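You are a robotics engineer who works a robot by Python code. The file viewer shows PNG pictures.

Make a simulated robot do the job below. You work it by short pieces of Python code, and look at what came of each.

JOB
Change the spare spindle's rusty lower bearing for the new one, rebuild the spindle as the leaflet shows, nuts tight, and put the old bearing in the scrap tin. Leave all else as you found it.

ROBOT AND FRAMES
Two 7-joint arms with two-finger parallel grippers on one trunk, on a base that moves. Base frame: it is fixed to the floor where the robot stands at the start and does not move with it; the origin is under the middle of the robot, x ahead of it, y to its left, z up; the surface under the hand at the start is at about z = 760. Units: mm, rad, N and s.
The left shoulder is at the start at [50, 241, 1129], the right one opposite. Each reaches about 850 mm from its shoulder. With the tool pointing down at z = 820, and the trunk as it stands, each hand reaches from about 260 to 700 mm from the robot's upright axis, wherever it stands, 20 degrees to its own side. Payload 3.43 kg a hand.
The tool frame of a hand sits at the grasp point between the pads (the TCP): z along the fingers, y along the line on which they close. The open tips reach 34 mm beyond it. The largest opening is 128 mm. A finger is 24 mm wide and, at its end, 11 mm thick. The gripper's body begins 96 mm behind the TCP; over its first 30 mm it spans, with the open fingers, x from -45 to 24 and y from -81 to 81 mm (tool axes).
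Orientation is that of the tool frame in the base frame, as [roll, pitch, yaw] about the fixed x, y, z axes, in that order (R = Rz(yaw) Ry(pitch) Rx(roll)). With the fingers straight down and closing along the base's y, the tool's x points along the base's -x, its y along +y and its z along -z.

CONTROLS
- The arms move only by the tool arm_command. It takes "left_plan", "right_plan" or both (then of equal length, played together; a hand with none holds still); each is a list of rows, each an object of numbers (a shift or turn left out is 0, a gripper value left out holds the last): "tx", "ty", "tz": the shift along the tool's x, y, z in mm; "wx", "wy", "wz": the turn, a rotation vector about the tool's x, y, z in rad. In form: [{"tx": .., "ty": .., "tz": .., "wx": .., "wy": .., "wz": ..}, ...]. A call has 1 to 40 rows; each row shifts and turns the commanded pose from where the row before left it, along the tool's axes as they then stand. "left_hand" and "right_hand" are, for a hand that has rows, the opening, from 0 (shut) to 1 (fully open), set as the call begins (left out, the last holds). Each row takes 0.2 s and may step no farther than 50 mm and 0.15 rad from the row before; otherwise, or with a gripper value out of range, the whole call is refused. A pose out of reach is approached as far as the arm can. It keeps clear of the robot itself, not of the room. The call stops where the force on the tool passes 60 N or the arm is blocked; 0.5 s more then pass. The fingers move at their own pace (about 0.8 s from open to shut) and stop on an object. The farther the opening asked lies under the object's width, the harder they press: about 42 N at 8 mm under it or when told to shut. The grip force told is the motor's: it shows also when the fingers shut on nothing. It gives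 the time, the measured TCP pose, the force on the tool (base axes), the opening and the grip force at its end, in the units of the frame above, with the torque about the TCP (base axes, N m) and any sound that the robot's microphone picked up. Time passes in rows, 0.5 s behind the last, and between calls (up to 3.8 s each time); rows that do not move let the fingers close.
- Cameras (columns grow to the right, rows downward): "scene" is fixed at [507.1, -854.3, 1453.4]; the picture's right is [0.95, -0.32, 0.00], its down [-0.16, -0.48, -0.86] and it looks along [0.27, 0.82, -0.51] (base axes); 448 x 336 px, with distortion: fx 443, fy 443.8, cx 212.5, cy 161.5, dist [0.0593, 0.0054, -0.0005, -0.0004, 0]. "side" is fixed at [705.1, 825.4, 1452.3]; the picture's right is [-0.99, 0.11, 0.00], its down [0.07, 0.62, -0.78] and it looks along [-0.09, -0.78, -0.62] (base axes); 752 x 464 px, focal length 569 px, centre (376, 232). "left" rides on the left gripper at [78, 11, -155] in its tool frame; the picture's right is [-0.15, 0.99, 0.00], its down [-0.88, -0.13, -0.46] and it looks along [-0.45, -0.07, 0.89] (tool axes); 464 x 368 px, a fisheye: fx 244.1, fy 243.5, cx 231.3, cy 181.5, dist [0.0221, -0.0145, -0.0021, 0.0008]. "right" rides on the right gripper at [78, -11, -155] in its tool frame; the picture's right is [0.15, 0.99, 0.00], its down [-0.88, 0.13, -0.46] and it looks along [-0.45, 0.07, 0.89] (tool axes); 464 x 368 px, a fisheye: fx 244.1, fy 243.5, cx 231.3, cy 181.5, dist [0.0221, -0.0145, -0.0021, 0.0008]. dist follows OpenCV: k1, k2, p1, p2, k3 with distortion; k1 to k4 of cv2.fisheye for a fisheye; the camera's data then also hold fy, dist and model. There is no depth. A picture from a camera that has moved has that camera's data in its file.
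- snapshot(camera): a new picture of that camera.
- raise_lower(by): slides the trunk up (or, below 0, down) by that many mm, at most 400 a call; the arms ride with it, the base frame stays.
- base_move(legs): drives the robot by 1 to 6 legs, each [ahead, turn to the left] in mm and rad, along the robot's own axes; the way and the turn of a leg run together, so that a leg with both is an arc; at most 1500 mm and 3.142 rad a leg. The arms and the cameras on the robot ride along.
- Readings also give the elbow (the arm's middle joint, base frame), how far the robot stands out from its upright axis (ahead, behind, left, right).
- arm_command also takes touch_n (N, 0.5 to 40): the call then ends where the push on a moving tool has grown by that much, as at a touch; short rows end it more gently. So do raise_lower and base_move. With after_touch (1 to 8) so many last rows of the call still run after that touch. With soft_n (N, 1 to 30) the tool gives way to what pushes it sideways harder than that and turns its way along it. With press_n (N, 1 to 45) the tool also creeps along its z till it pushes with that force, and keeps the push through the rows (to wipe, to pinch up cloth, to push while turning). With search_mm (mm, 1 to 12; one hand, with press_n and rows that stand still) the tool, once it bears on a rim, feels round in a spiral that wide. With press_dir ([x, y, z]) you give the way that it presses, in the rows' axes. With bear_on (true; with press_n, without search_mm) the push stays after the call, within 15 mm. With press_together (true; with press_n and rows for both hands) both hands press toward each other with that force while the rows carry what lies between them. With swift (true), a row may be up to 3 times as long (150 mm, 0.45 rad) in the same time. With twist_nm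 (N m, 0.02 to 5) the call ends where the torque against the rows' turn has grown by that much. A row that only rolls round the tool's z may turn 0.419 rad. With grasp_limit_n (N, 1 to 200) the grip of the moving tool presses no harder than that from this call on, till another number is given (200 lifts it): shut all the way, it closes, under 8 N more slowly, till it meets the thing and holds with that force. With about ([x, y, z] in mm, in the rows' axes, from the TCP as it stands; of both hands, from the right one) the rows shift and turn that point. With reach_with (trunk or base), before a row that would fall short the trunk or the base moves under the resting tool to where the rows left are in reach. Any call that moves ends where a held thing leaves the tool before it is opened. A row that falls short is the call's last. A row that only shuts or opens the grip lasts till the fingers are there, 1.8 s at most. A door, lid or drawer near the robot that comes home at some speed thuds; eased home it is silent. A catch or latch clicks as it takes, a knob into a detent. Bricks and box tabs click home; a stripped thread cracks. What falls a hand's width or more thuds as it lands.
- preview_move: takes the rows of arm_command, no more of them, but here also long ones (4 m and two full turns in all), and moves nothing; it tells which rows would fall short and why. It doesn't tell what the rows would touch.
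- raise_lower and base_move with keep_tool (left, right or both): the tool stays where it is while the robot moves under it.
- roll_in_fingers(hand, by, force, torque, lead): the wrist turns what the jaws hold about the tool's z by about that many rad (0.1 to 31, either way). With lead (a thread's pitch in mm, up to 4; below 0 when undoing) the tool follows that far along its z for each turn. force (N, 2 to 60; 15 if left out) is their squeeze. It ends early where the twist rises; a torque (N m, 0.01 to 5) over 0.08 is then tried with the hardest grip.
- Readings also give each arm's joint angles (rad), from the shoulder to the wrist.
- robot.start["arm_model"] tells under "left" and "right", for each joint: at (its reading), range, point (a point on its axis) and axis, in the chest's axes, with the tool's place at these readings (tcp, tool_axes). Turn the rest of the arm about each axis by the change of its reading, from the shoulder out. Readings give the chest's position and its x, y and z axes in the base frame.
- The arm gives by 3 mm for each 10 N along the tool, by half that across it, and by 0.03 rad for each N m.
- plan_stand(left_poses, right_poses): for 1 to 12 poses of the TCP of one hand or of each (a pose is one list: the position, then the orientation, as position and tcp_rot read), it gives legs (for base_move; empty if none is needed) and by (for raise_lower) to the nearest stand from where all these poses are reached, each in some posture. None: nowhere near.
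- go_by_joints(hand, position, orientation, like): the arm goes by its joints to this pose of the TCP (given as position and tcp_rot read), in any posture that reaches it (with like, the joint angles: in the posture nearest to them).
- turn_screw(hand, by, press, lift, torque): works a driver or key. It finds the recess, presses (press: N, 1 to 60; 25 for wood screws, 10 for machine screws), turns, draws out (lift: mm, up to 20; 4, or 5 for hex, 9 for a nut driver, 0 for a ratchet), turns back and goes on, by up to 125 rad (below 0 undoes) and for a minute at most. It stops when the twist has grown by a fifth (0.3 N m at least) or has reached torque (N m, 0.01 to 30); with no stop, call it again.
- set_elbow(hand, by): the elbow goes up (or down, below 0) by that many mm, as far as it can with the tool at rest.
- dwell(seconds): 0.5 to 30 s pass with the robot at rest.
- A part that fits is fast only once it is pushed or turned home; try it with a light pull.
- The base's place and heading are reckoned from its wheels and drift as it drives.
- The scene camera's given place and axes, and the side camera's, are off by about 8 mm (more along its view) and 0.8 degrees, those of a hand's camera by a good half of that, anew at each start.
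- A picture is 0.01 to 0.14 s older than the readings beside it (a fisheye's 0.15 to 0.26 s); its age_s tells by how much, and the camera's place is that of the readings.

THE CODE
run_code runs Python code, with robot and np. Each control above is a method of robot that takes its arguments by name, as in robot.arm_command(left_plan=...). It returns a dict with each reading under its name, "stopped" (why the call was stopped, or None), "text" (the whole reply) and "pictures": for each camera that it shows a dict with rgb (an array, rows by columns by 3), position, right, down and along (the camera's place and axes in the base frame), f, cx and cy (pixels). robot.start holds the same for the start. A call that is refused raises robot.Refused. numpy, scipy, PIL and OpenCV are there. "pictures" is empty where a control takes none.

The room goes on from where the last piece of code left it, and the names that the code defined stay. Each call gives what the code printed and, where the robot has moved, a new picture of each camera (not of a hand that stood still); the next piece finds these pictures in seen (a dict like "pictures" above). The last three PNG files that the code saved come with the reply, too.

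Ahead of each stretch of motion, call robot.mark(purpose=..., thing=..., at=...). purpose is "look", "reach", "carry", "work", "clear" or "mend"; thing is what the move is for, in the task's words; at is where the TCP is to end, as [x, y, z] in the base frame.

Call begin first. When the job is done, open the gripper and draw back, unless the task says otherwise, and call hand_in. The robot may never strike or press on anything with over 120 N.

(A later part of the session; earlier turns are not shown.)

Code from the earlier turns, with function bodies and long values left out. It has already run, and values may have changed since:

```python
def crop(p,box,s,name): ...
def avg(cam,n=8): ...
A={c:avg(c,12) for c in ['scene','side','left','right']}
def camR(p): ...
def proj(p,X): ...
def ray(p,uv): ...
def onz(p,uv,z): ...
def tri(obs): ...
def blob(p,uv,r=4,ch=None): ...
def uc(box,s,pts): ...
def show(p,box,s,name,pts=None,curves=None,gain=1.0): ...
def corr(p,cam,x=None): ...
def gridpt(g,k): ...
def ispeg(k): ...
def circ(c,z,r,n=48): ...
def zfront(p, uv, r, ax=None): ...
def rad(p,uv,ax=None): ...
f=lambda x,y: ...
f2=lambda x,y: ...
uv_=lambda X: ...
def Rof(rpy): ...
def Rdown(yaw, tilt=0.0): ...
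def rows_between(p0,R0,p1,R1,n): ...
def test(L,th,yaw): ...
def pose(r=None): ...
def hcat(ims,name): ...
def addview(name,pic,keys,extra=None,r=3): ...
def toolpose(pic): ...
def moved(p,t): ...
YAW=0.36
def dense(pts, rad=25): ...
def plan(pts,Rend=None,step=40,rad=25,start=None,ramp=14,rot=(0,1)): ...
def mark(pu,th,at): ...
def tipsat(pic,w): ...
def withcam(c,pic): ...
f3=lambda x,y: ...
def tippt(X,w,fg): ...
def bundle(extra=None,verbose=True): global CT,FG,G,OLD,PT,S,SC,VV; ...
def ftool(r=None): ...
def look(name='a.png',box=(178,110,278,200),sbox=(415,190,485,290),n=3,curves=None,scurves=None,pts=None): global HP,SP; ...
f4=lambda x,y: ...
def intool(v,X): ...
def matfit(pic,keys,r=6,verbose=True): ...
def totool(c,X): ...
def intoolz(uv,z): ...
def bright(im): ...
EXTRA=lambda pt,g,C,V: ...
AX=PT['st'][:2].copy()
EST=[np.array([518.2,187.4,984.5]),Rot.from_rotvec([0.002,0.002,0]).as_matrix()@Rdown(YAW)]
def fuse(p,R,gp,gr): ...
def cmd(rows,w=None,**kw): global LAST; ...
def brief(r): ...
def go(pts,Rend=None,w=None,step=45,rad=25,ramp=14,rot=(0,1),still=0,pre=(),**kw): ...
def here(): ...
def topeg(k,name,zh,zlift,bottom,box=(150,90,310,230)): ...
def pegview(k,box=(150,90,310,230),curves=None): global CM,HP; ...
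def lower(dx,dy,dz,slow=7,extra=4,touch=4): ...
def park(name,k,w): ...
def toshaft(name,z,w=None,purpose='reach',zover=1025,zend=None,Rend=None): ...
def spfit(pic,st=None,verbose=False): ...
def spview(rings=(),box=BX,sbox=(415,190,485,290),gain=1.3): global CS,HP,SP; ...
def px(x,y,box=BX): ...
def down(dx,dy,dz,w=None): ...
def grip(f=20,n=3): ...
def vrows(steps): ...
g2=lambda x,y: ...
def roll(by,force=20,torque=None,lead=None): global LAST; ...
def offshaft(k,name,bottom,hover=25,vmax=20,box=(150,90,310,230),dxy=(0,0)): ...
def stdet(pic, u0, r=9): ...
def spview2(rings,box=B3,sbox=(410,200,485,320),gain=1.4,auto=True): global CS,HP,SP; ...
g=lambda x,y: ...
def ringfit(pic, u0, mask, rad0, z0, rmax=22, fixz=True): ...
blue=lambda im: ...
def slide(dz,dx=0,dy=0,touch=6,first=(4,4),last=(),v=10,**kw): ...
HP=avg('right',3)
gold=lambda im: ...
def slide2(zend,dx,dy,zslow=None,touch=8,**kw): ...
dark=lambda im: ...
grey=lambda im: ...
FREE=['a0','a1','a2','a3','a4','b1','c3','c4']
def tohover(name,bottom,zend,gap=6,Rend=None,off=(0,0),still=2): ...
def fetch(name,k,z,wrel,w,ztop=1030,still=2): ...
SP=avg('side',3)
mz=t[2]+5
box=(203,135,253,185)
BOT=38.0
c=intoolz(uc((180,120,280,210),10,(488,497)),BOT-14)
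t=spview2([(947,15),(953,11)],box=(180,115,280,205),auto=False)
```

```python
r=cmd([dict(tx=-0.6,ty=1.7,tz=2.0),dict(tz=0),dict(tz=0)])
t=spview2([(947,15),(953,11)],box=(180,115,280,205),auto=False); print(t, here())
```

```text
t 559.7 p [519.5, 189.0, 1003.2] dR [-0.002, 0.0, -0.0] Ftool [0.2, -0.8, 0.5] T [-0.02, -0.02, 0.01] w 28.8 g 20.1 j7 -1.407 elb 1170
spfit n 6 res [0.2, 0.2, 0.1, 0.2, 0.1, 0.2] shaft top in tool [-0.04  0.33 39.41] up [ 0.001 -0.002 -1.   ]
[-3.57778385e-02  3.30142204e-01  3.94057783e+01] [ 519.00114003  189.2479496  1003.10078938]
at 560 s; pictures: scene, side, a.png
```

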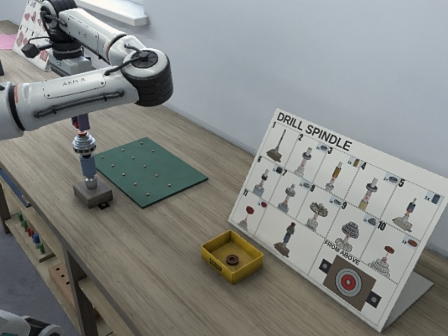

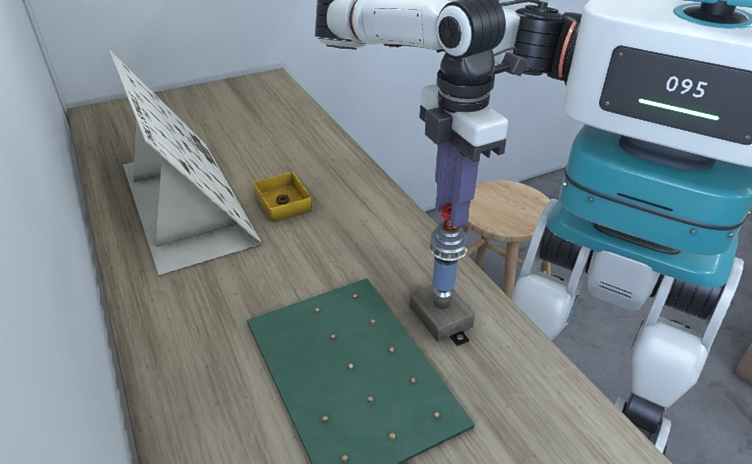

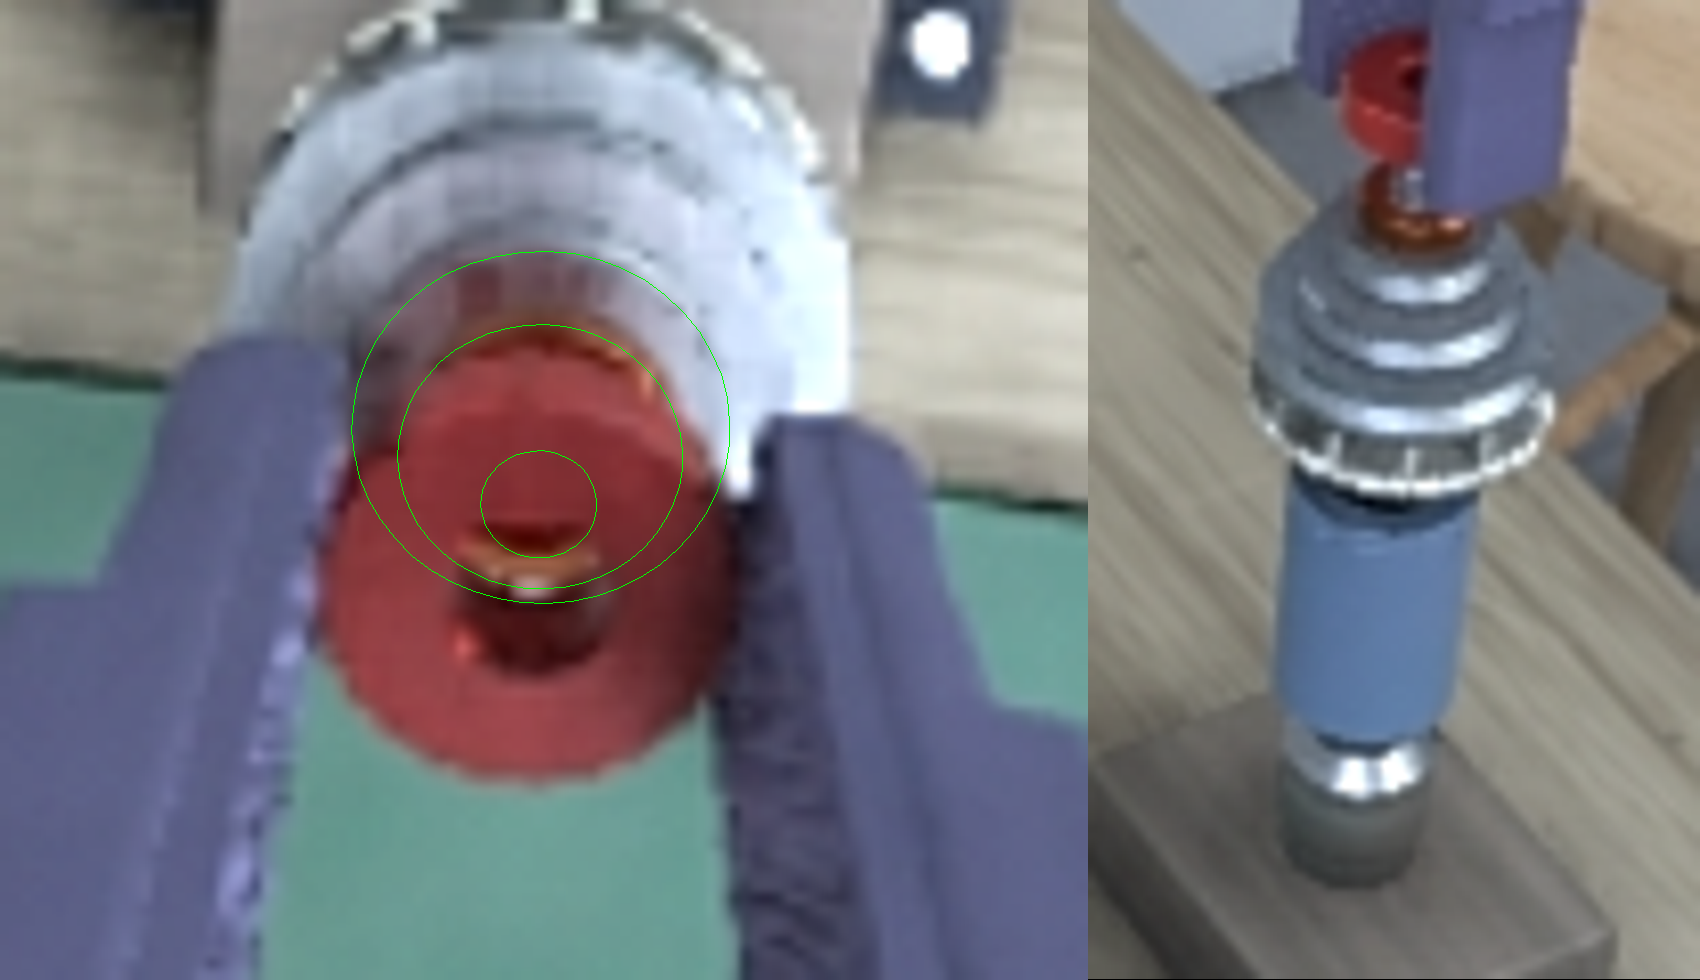

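```python
steps=[1.0,1.5,1.5,1.5,1.5,1.5,1.5,1.5]
rows=vrows([-s for s in steps]); rows[0]['tx']+=0.3; rows[0]['ty']+=0.25
r=cmd(rows,touch_n=5)
print(here()[2]-BOT)
t=spview2([(947,15),(953,11)],box=(180,115,280,205),sbox=(420,195,480,275),auto=False); print(t, here())
```

```text
t 561.7 p [518.8, 189.7, 997.4] dR [-0.005, 0.001, -0.002] Ftool [1.3, -2.9, -0.3] T [0.02, 0.02, 0.02] w 28.8 g 19.9 j7 -1.405 elb 1166
    stopped in row 7 (right hand): the force on the tool changed by as much as was asked; the commanded pose now lies on the row's line, as far along as the tool got
959.4
spfit n 6 res [0.2, 0.2, 0.1, 0.2, 0.1, 0.1] shaft top in tool [ 0.6   0.08 33.87] up [ 0.005 -0.006 -1.   ]
[ 0.60365328  0.08289139 33.87265979] [518.8 189.7 997.4]
at 562 s; pictures: scene, right, side, a.png
```

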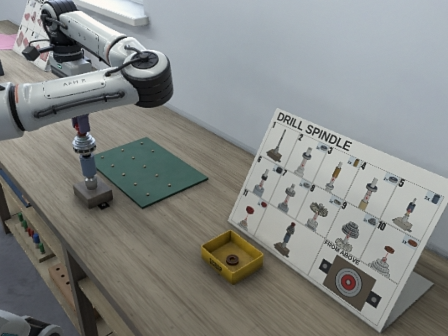

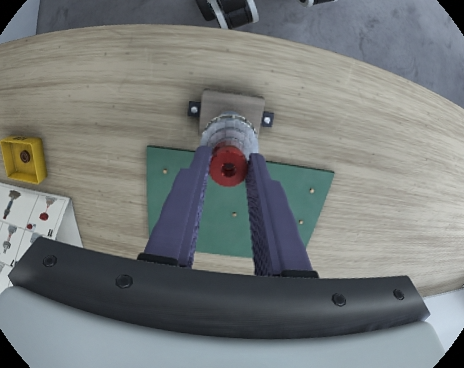

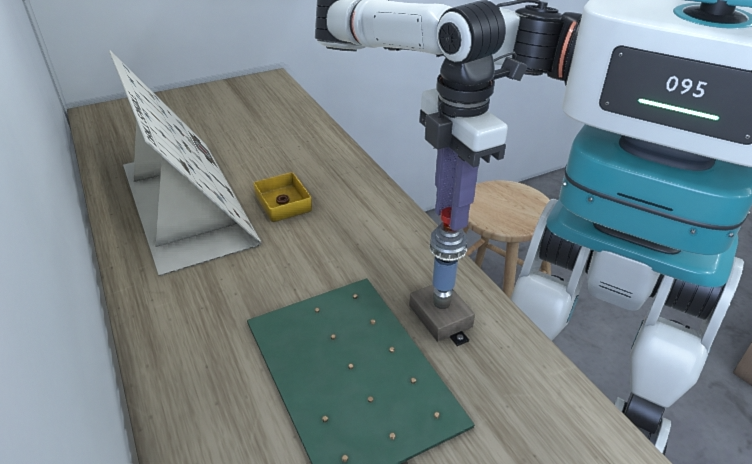

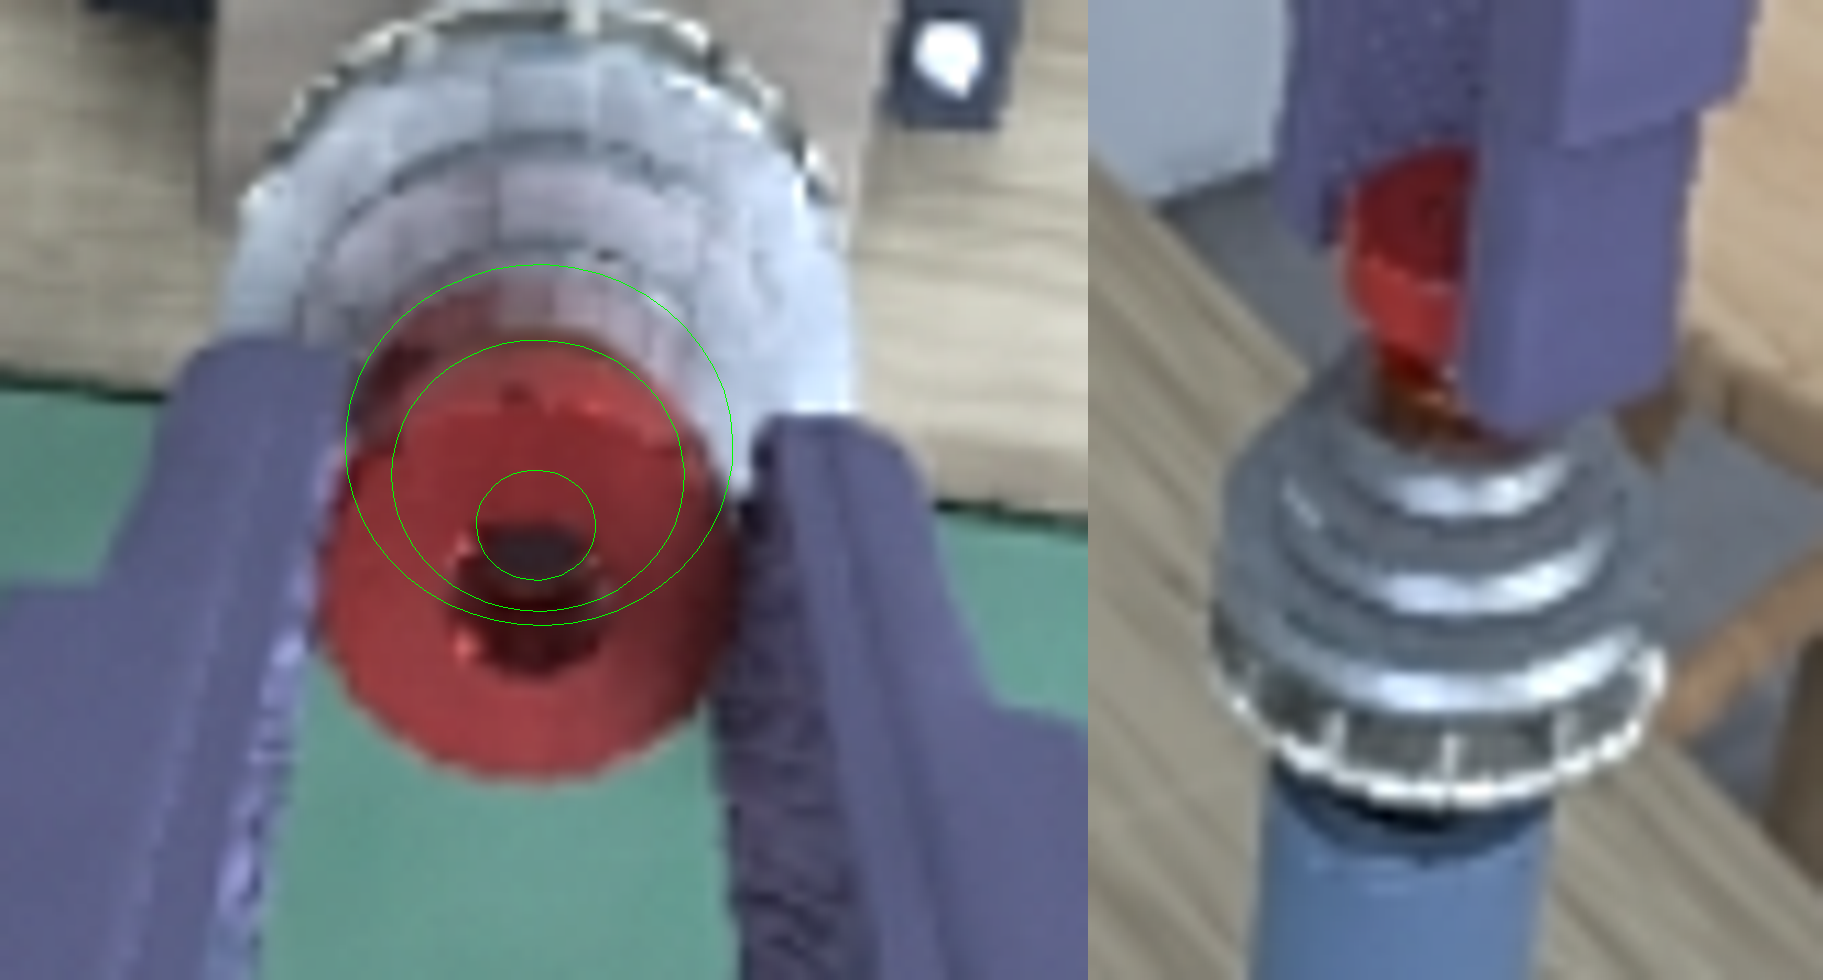

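```python
mark('work','red nut',[*AX,992])
r=cmd([dict(wz=0.15)]+[dict(wz=0.27)]*7+[dict(wz=0.15)],press_n=4,twist_nm=0.3)
print(r['text'][:900])
look(box=(180,115,280,205),sbox=(420,195,480,275))
```

```text
t 564.1 p [518.5, 189.2, 996.6] dR [-0.003, 0.001, -2.191] Ftool [-3.7, -1.0, -2.5] T [0.04, -0.02, 0.05] w 28.8 g 20.4 j7 0.771 elb 1176
time: 564.1
left_position: [97.7, 690.1, 1075.7]
left_tcp_rot: [-3.141, 0.001, -2.256]
left_force: [0.4, -1.0, 0.6]
left_ft_torque: [0.0, 0.02, -0.04]
left_width: 128.1
left_finger_force: 0.0
left_joint angles: [-0.609, 2.262, 0.66, 1.377, 2.124, -1.607, 0.237]
left_elbow: [-129.4, 494.7, 1288.0]
right_position: [518.5, 189.2, 996.6]
right_tcp_rot: [-3.139, 0.001, 1.311]
right_force: [-1.9, -3.3, 2.5]
right_ft_torque: [-0.01, 0.04, -0.05]
right_width: 28.8
right_finger_force: 20.4
right_joint angles: [1.812, 1.004, -1.468, 2.166, -1.286, 1.747, 0.771]
right_elbow: [647.7, -75.5, 1176.2]
right joints allow a turn about the tool's z of: [2.269, -3.84]
trunk travel left (down, up): [-300.0, 102.0]
robot x, y, heading: [121.0, 59.9, 0.891]
stands out: [521.0, 280.0, 542.0, 552.0]
chest position: [122.0, 56.5, 1128.1]
chest axes: [[0.6318, 0.7752, 0.0005], [-0.7752, 0.6318, 0.0], [-0.0003, -0
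cam pose [516.9 188.  996.4]
at 564 s; pictures: scene, right, side, a.png
```

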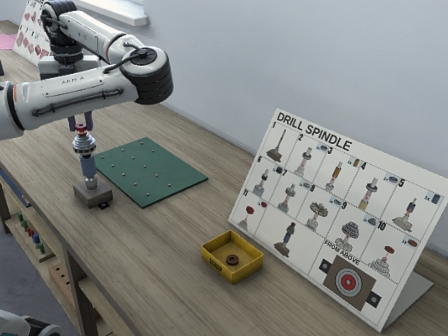

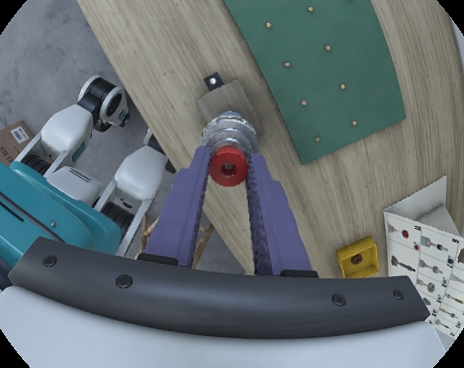

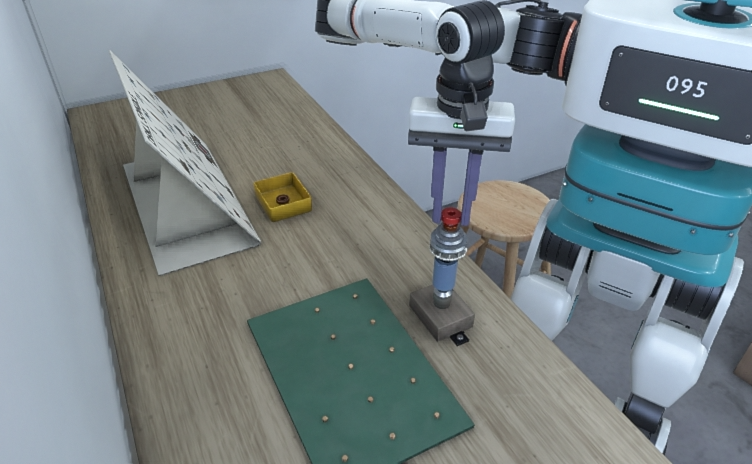

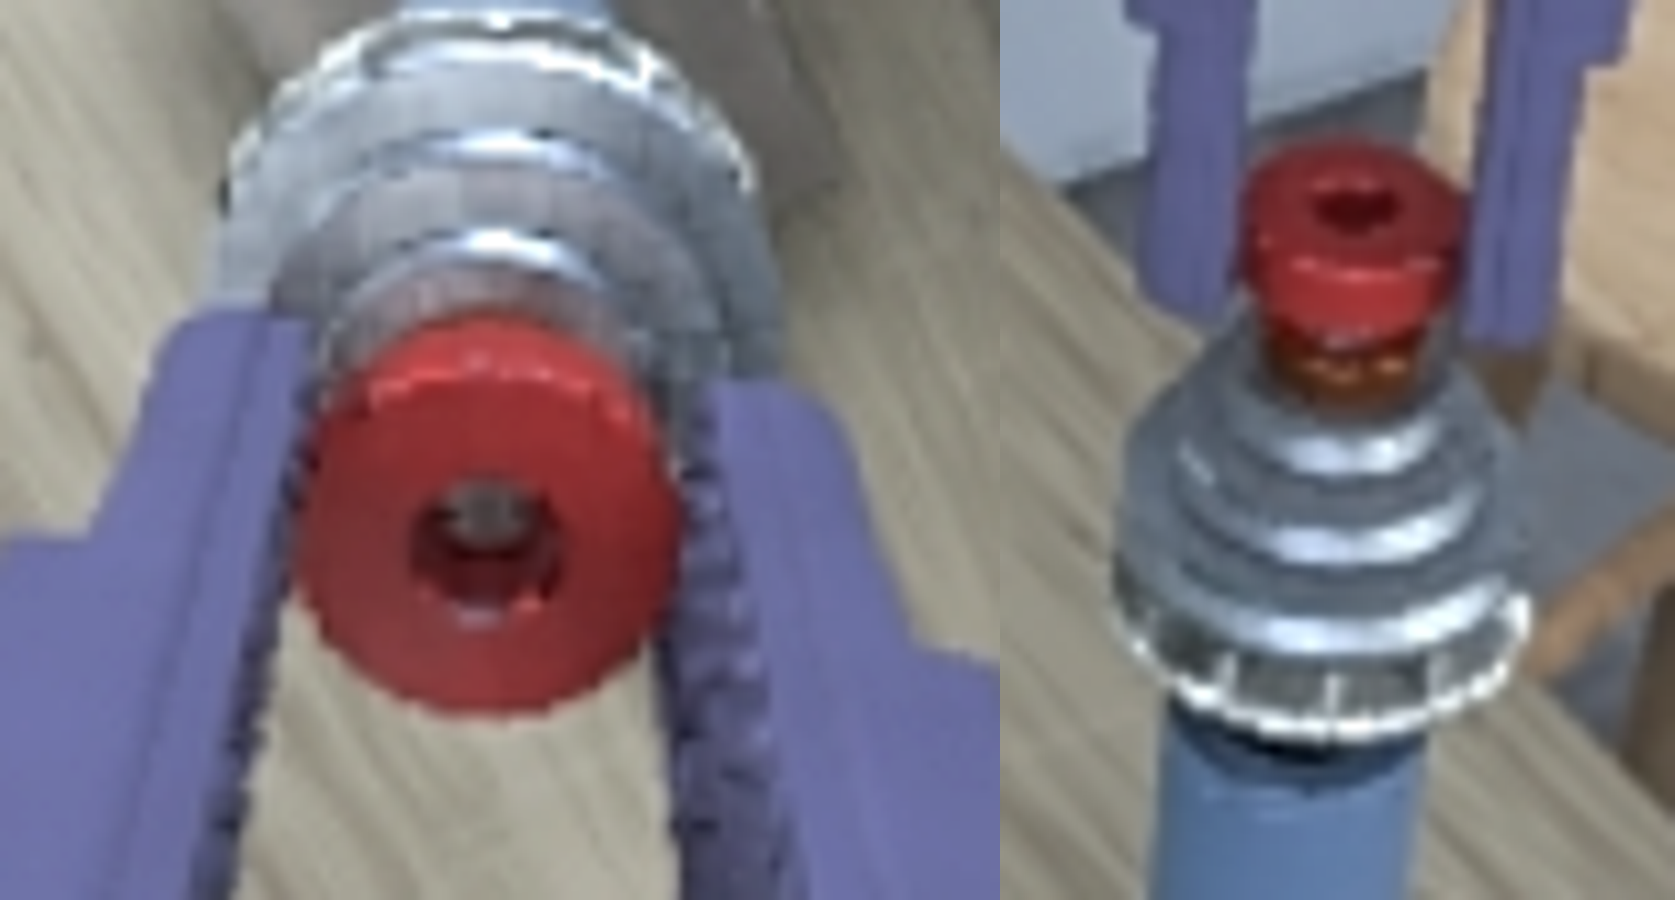

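```python
rows=[dict(tz=0),dict(tx=-0.8,ty=-0.1,wz=-0.2)]+[dict(wz=-0.39)]*7+[dict(wz=-0.2)]
r=cmd(rows,w=40,grasp_limit_n=200)
r=roll(31,20,0.7,1.5)
print(r['stopped']); print(r['text'][-700:])
look(box=(180,115,280,205),sbox=(420,195,480,275))
hcat([show(A['side'],(410,190,495,300),9,None),show(SP,(410,190,495,300),9,None)],'b.png')
```

```text
t 567.4 p [518.8, 189.4, 994.8] dR [-0.002, -0.002, 0.943] Ftool [-0.0, 0.7, 0.2] T [-0.0, -0.0, -0.01] w 39.7 g 0.1 j7 -2.327 elb 1145
t 639.4 p [518.4, 189.7, 990.9] dR [0.005, 0.013, -1.783] Ftool [-1.2, -0.7, 0.5] T [0.0, 0.0, 0.0] w 44.3 g 0.0 j7 0.424 elb 1092
    fingers rolled: 17.855
    strokes: 8
    stopped: it turns too hard, or the strokes slip, at about 0.59 N m
it turns too hard, or the strokes slip, at about 0.59 N m
: [-128.3, 497.8, 1290.6]
right_position: [518.4, 189.7, 990.9]
right_tcp_rot: [-3.14, -0.012, 1.719]
right_force: [-0.5, -1.3, -0.5]
right_mean force: [-0.14, -0.06, 0.12]
right_ft_torque: [0.0, 0.0, 0.0]
right_width: 44.3
right_finger_force: 0.0
right_joint angles: [1.335, 0.909, -0.927, 2.182, -1.428, 2.014, 0.424]
right_elbow: [647.4, -47.3, 1092.3]
trunk travel left (down, up): [-300.0, 101.0]
robot x, y, heading: [121.0, 59.9, 0.891]
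stands out: [521.0, 280.0, 543.0, 545.0]
chest position: [122.5, 58.2, 1129.3]
chest axes: [[0.6318, 0.7752, 0.0], [-0.7752, 0.6318, 0.0], [0.0, 0.0, 1.0]]
fingers rolled: 17.855
strokes: 8
stopped: it turns too hard, or the strokes slip, at about 0.59 N m
cam pose [517.2 189.4 992.4]
at 639 s; pictures: scene, right, side, a.png, b.png
```

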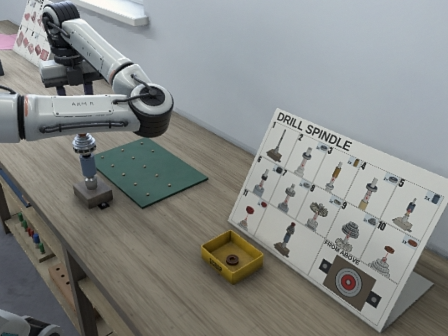

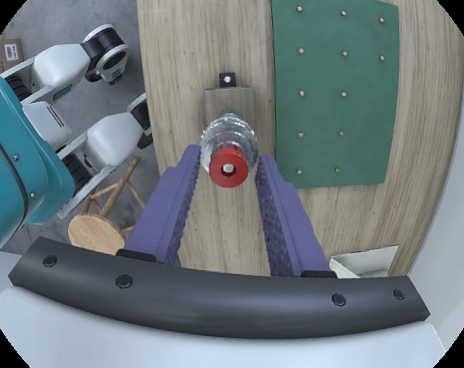

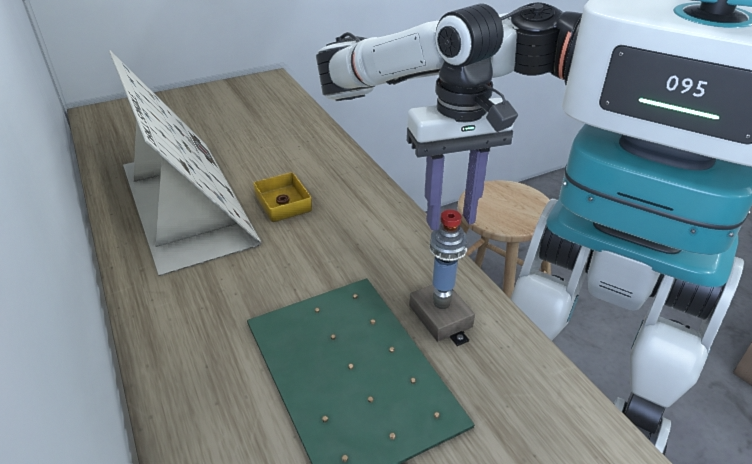

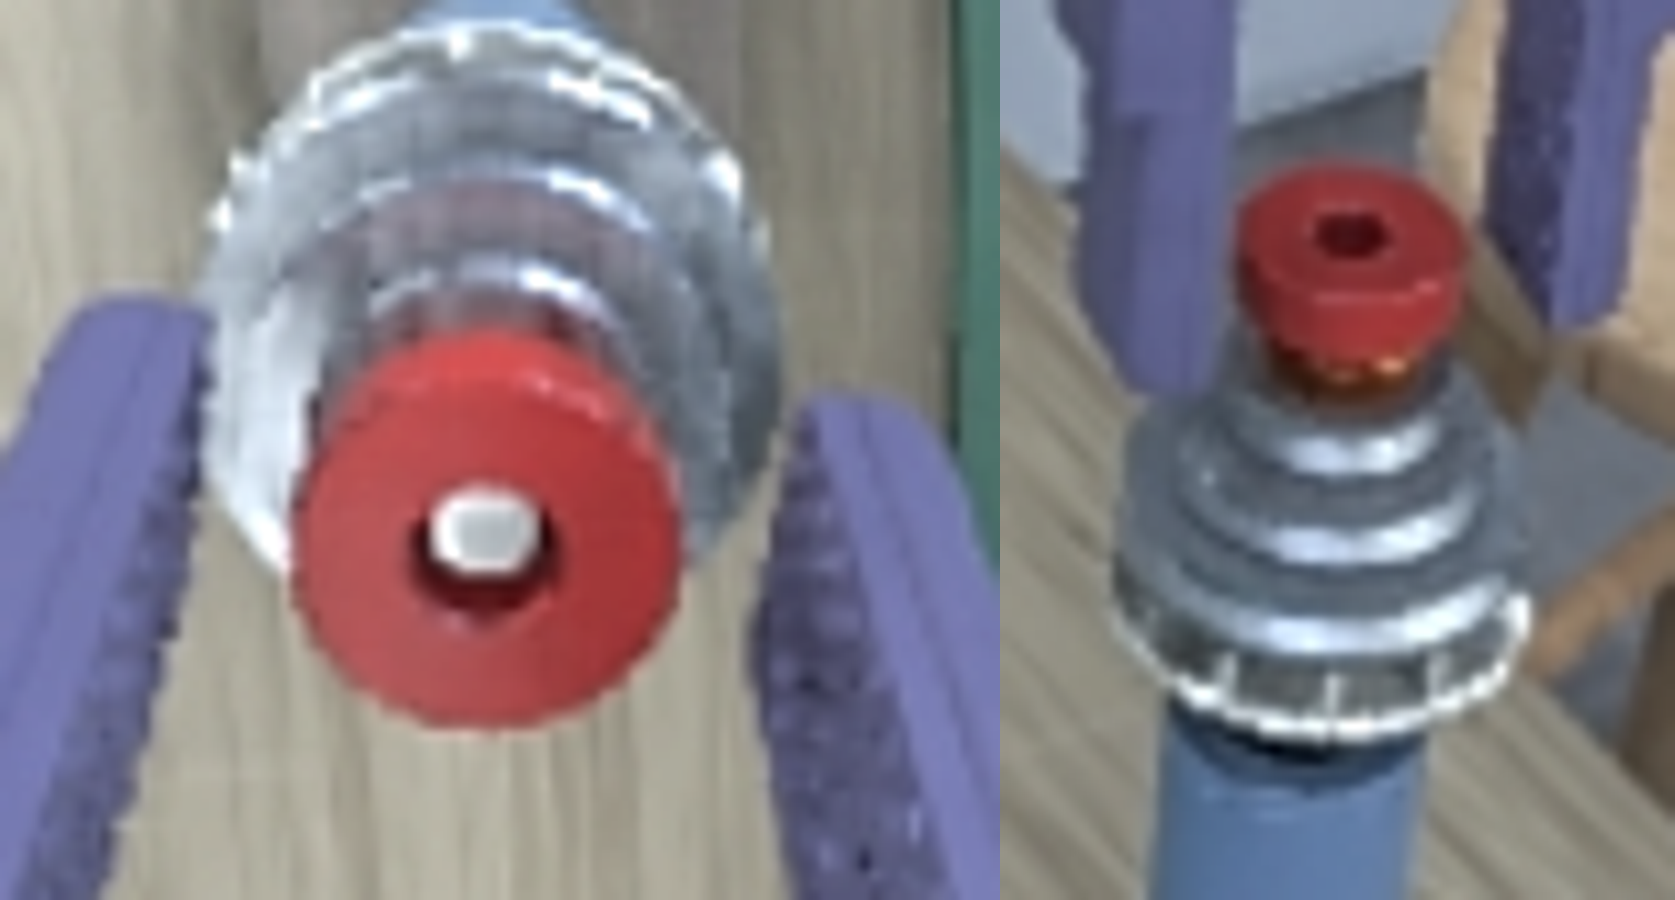

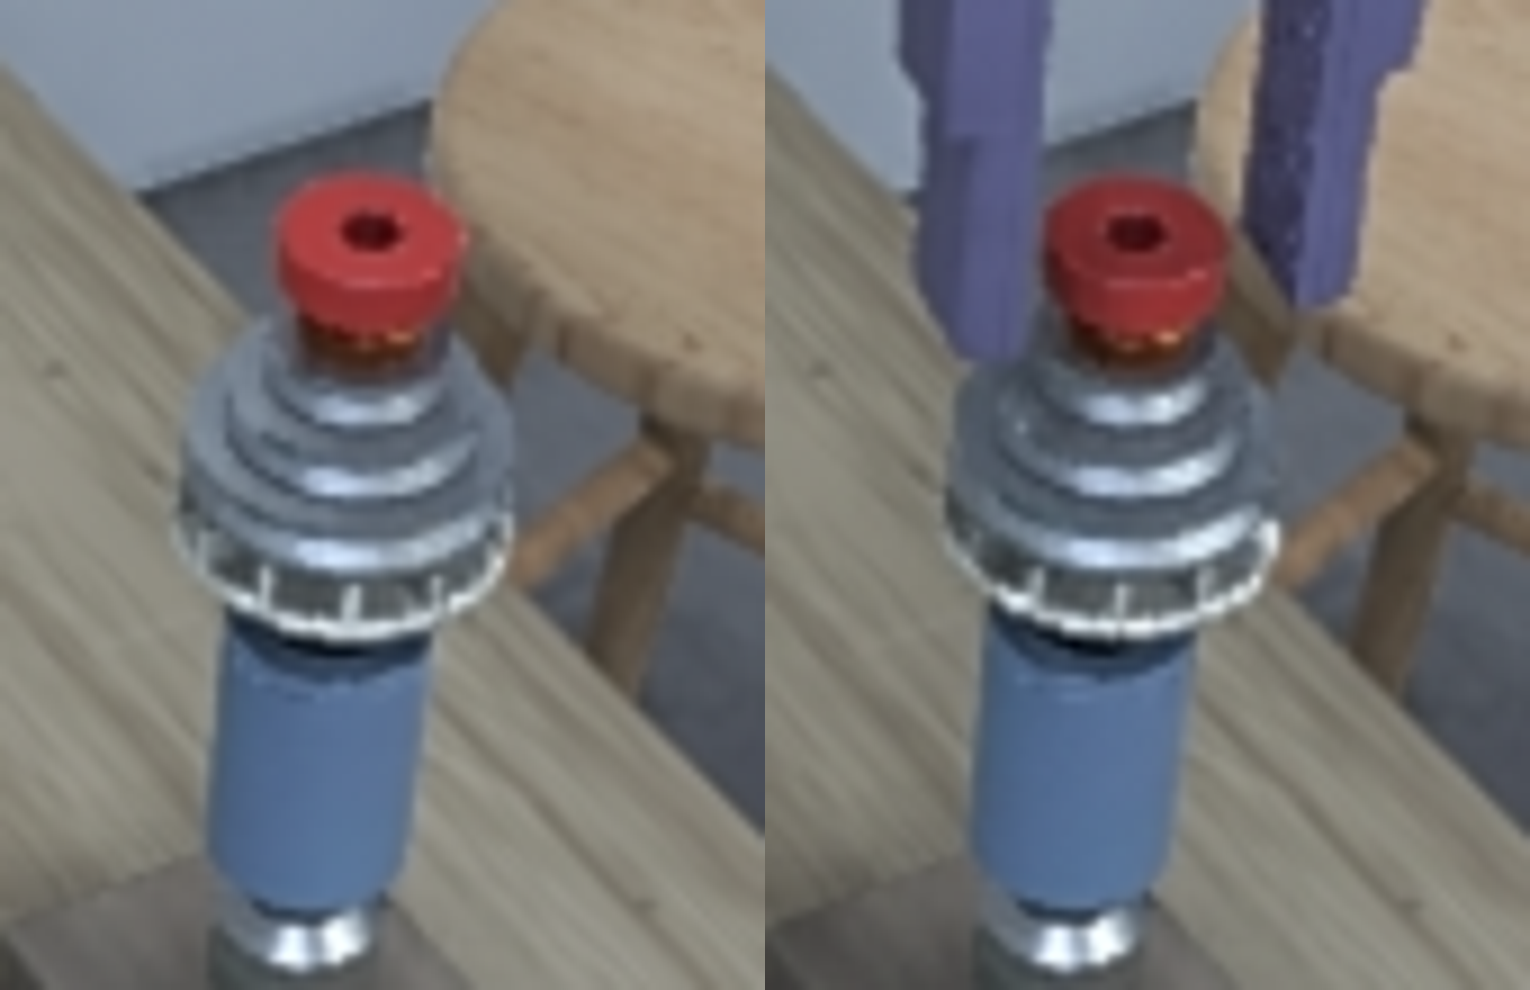

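```python
p=here(); end=[p[0]+25,p[1]-90,1085]
Rend=Rdown(YAW-1.2)
rows=plan([[p[0],p[1],1075],end],EST[1].copy(),45,40,start=(EST[0].copy(),EST[1].copy()),ramp=14,rot=(0,1))
pv=robot.preview_move(right_plan=rows); print(pv['text'][:400])
mark('clear','spindle',end)
r=cmd(rows,w=128)
SP=avg('side',4); SCN=avg('scene',4)
hcat([show(A['side'],(410,195,485,345),7,None),show(SP,(410,195,485,345),7,None)],'a.png')
hcat([show(A['side'],(100,30,520,464),2,None),show(SP,(100,30,520,464),2,None)],'b.png')
hcat([show(A['scene'],(40,90,448,336),2.2,None),show(SCN,(40,90,448,336),2.2,None)],'c.png')
```

```text
every row is in reach
t 641.1 p [541.0, 100.0, 1085.2] dR [0.001, 0.009, -1.788] Ftool [0.2, -0.2, 0.7] T [-0.04, -0.04, 0.02] w 127.9 g 0.1 j7 0.258 elb 1182
at 641 s; pictures: scene, right, side, a.png, b.png, c.png
```

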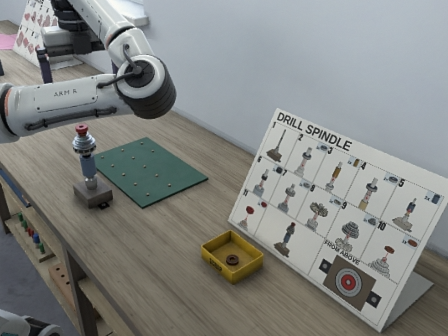

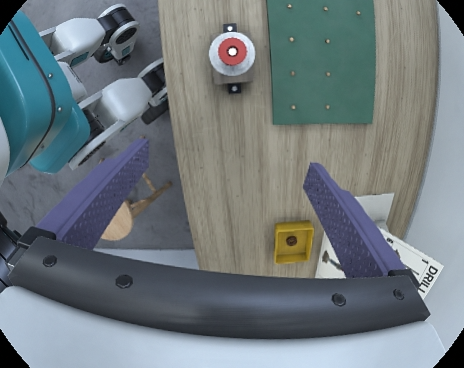

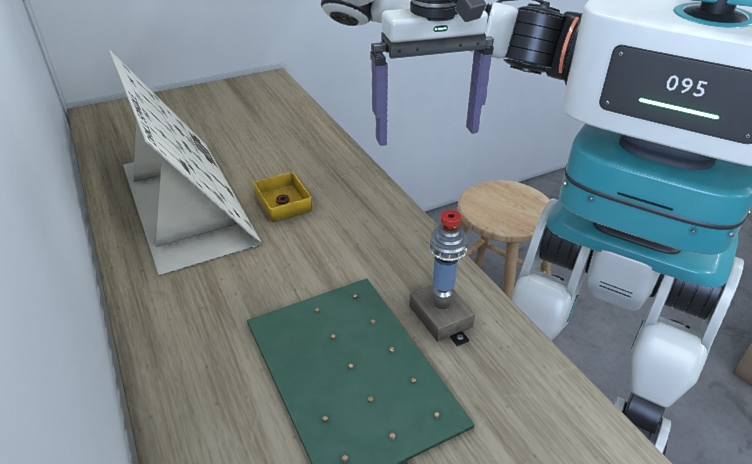

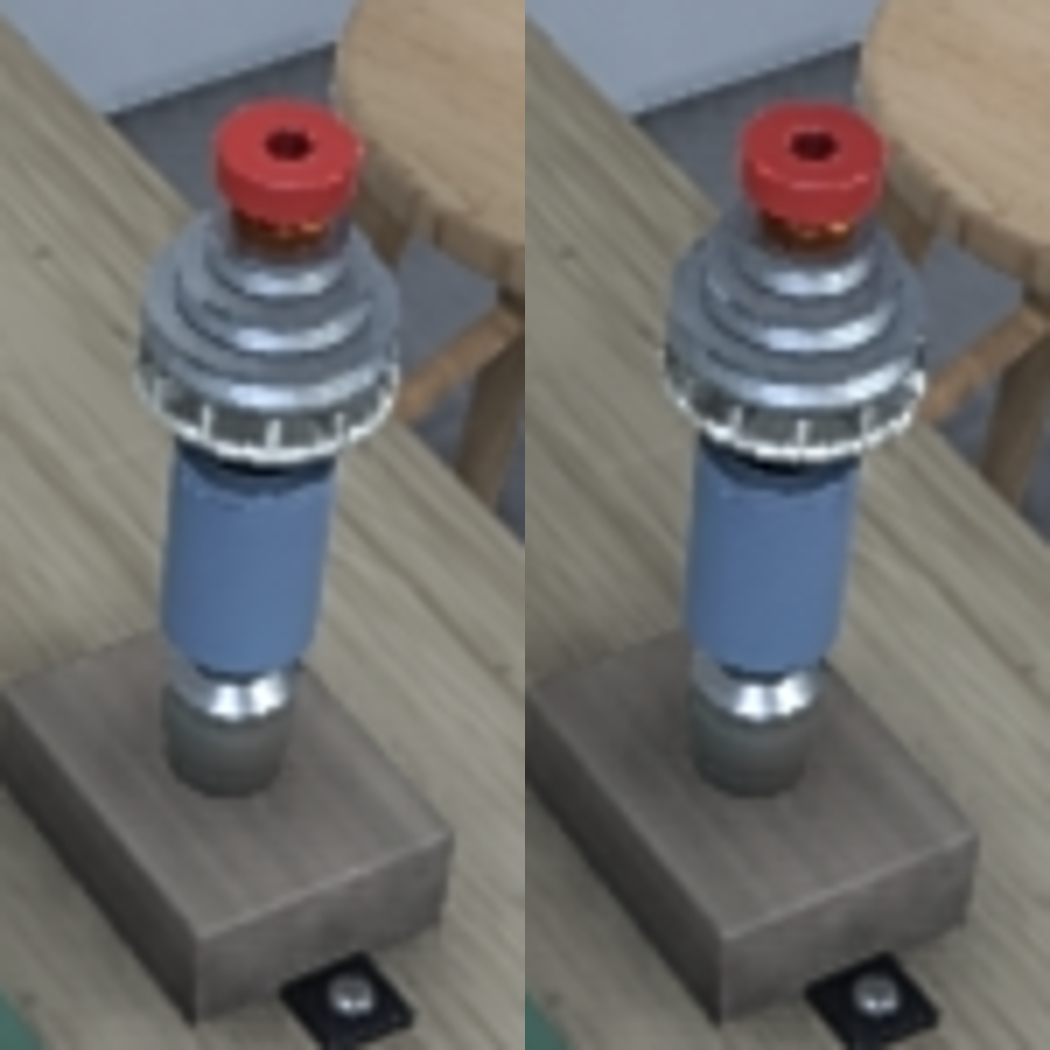

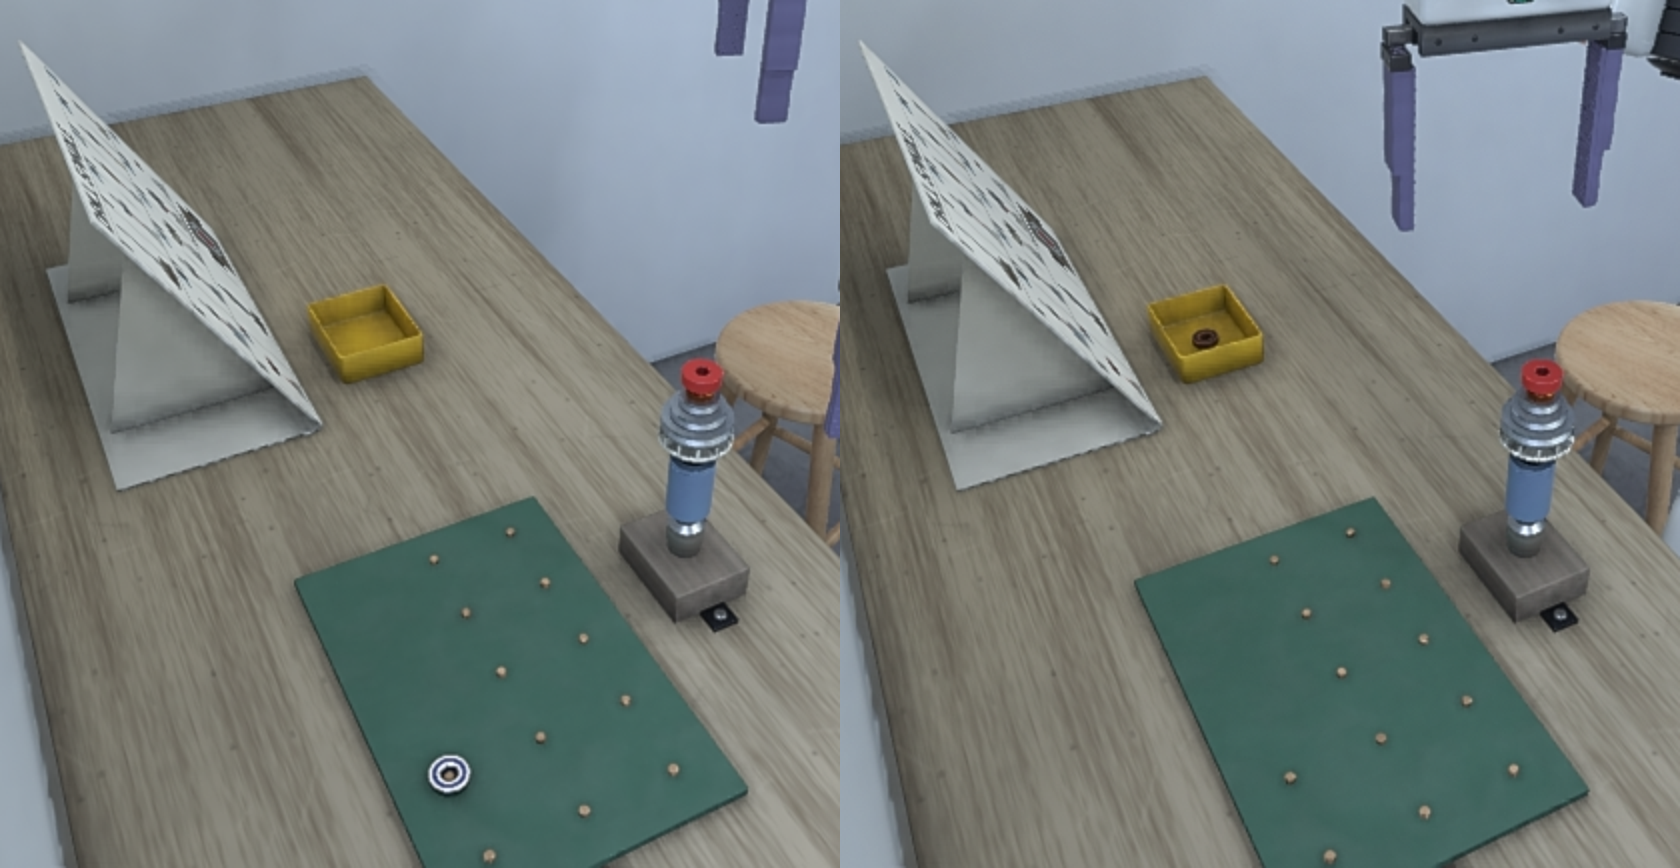

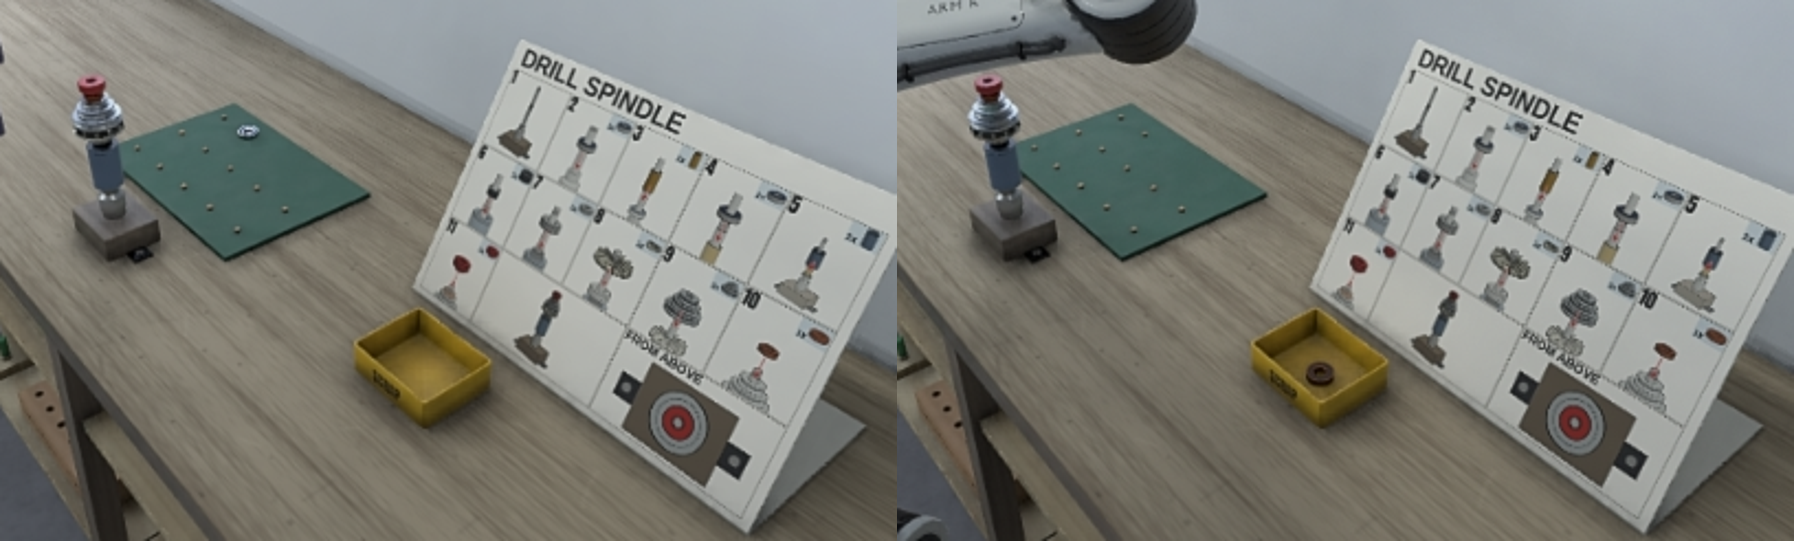

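Request:
hand_in()

```text
Handed in.
```

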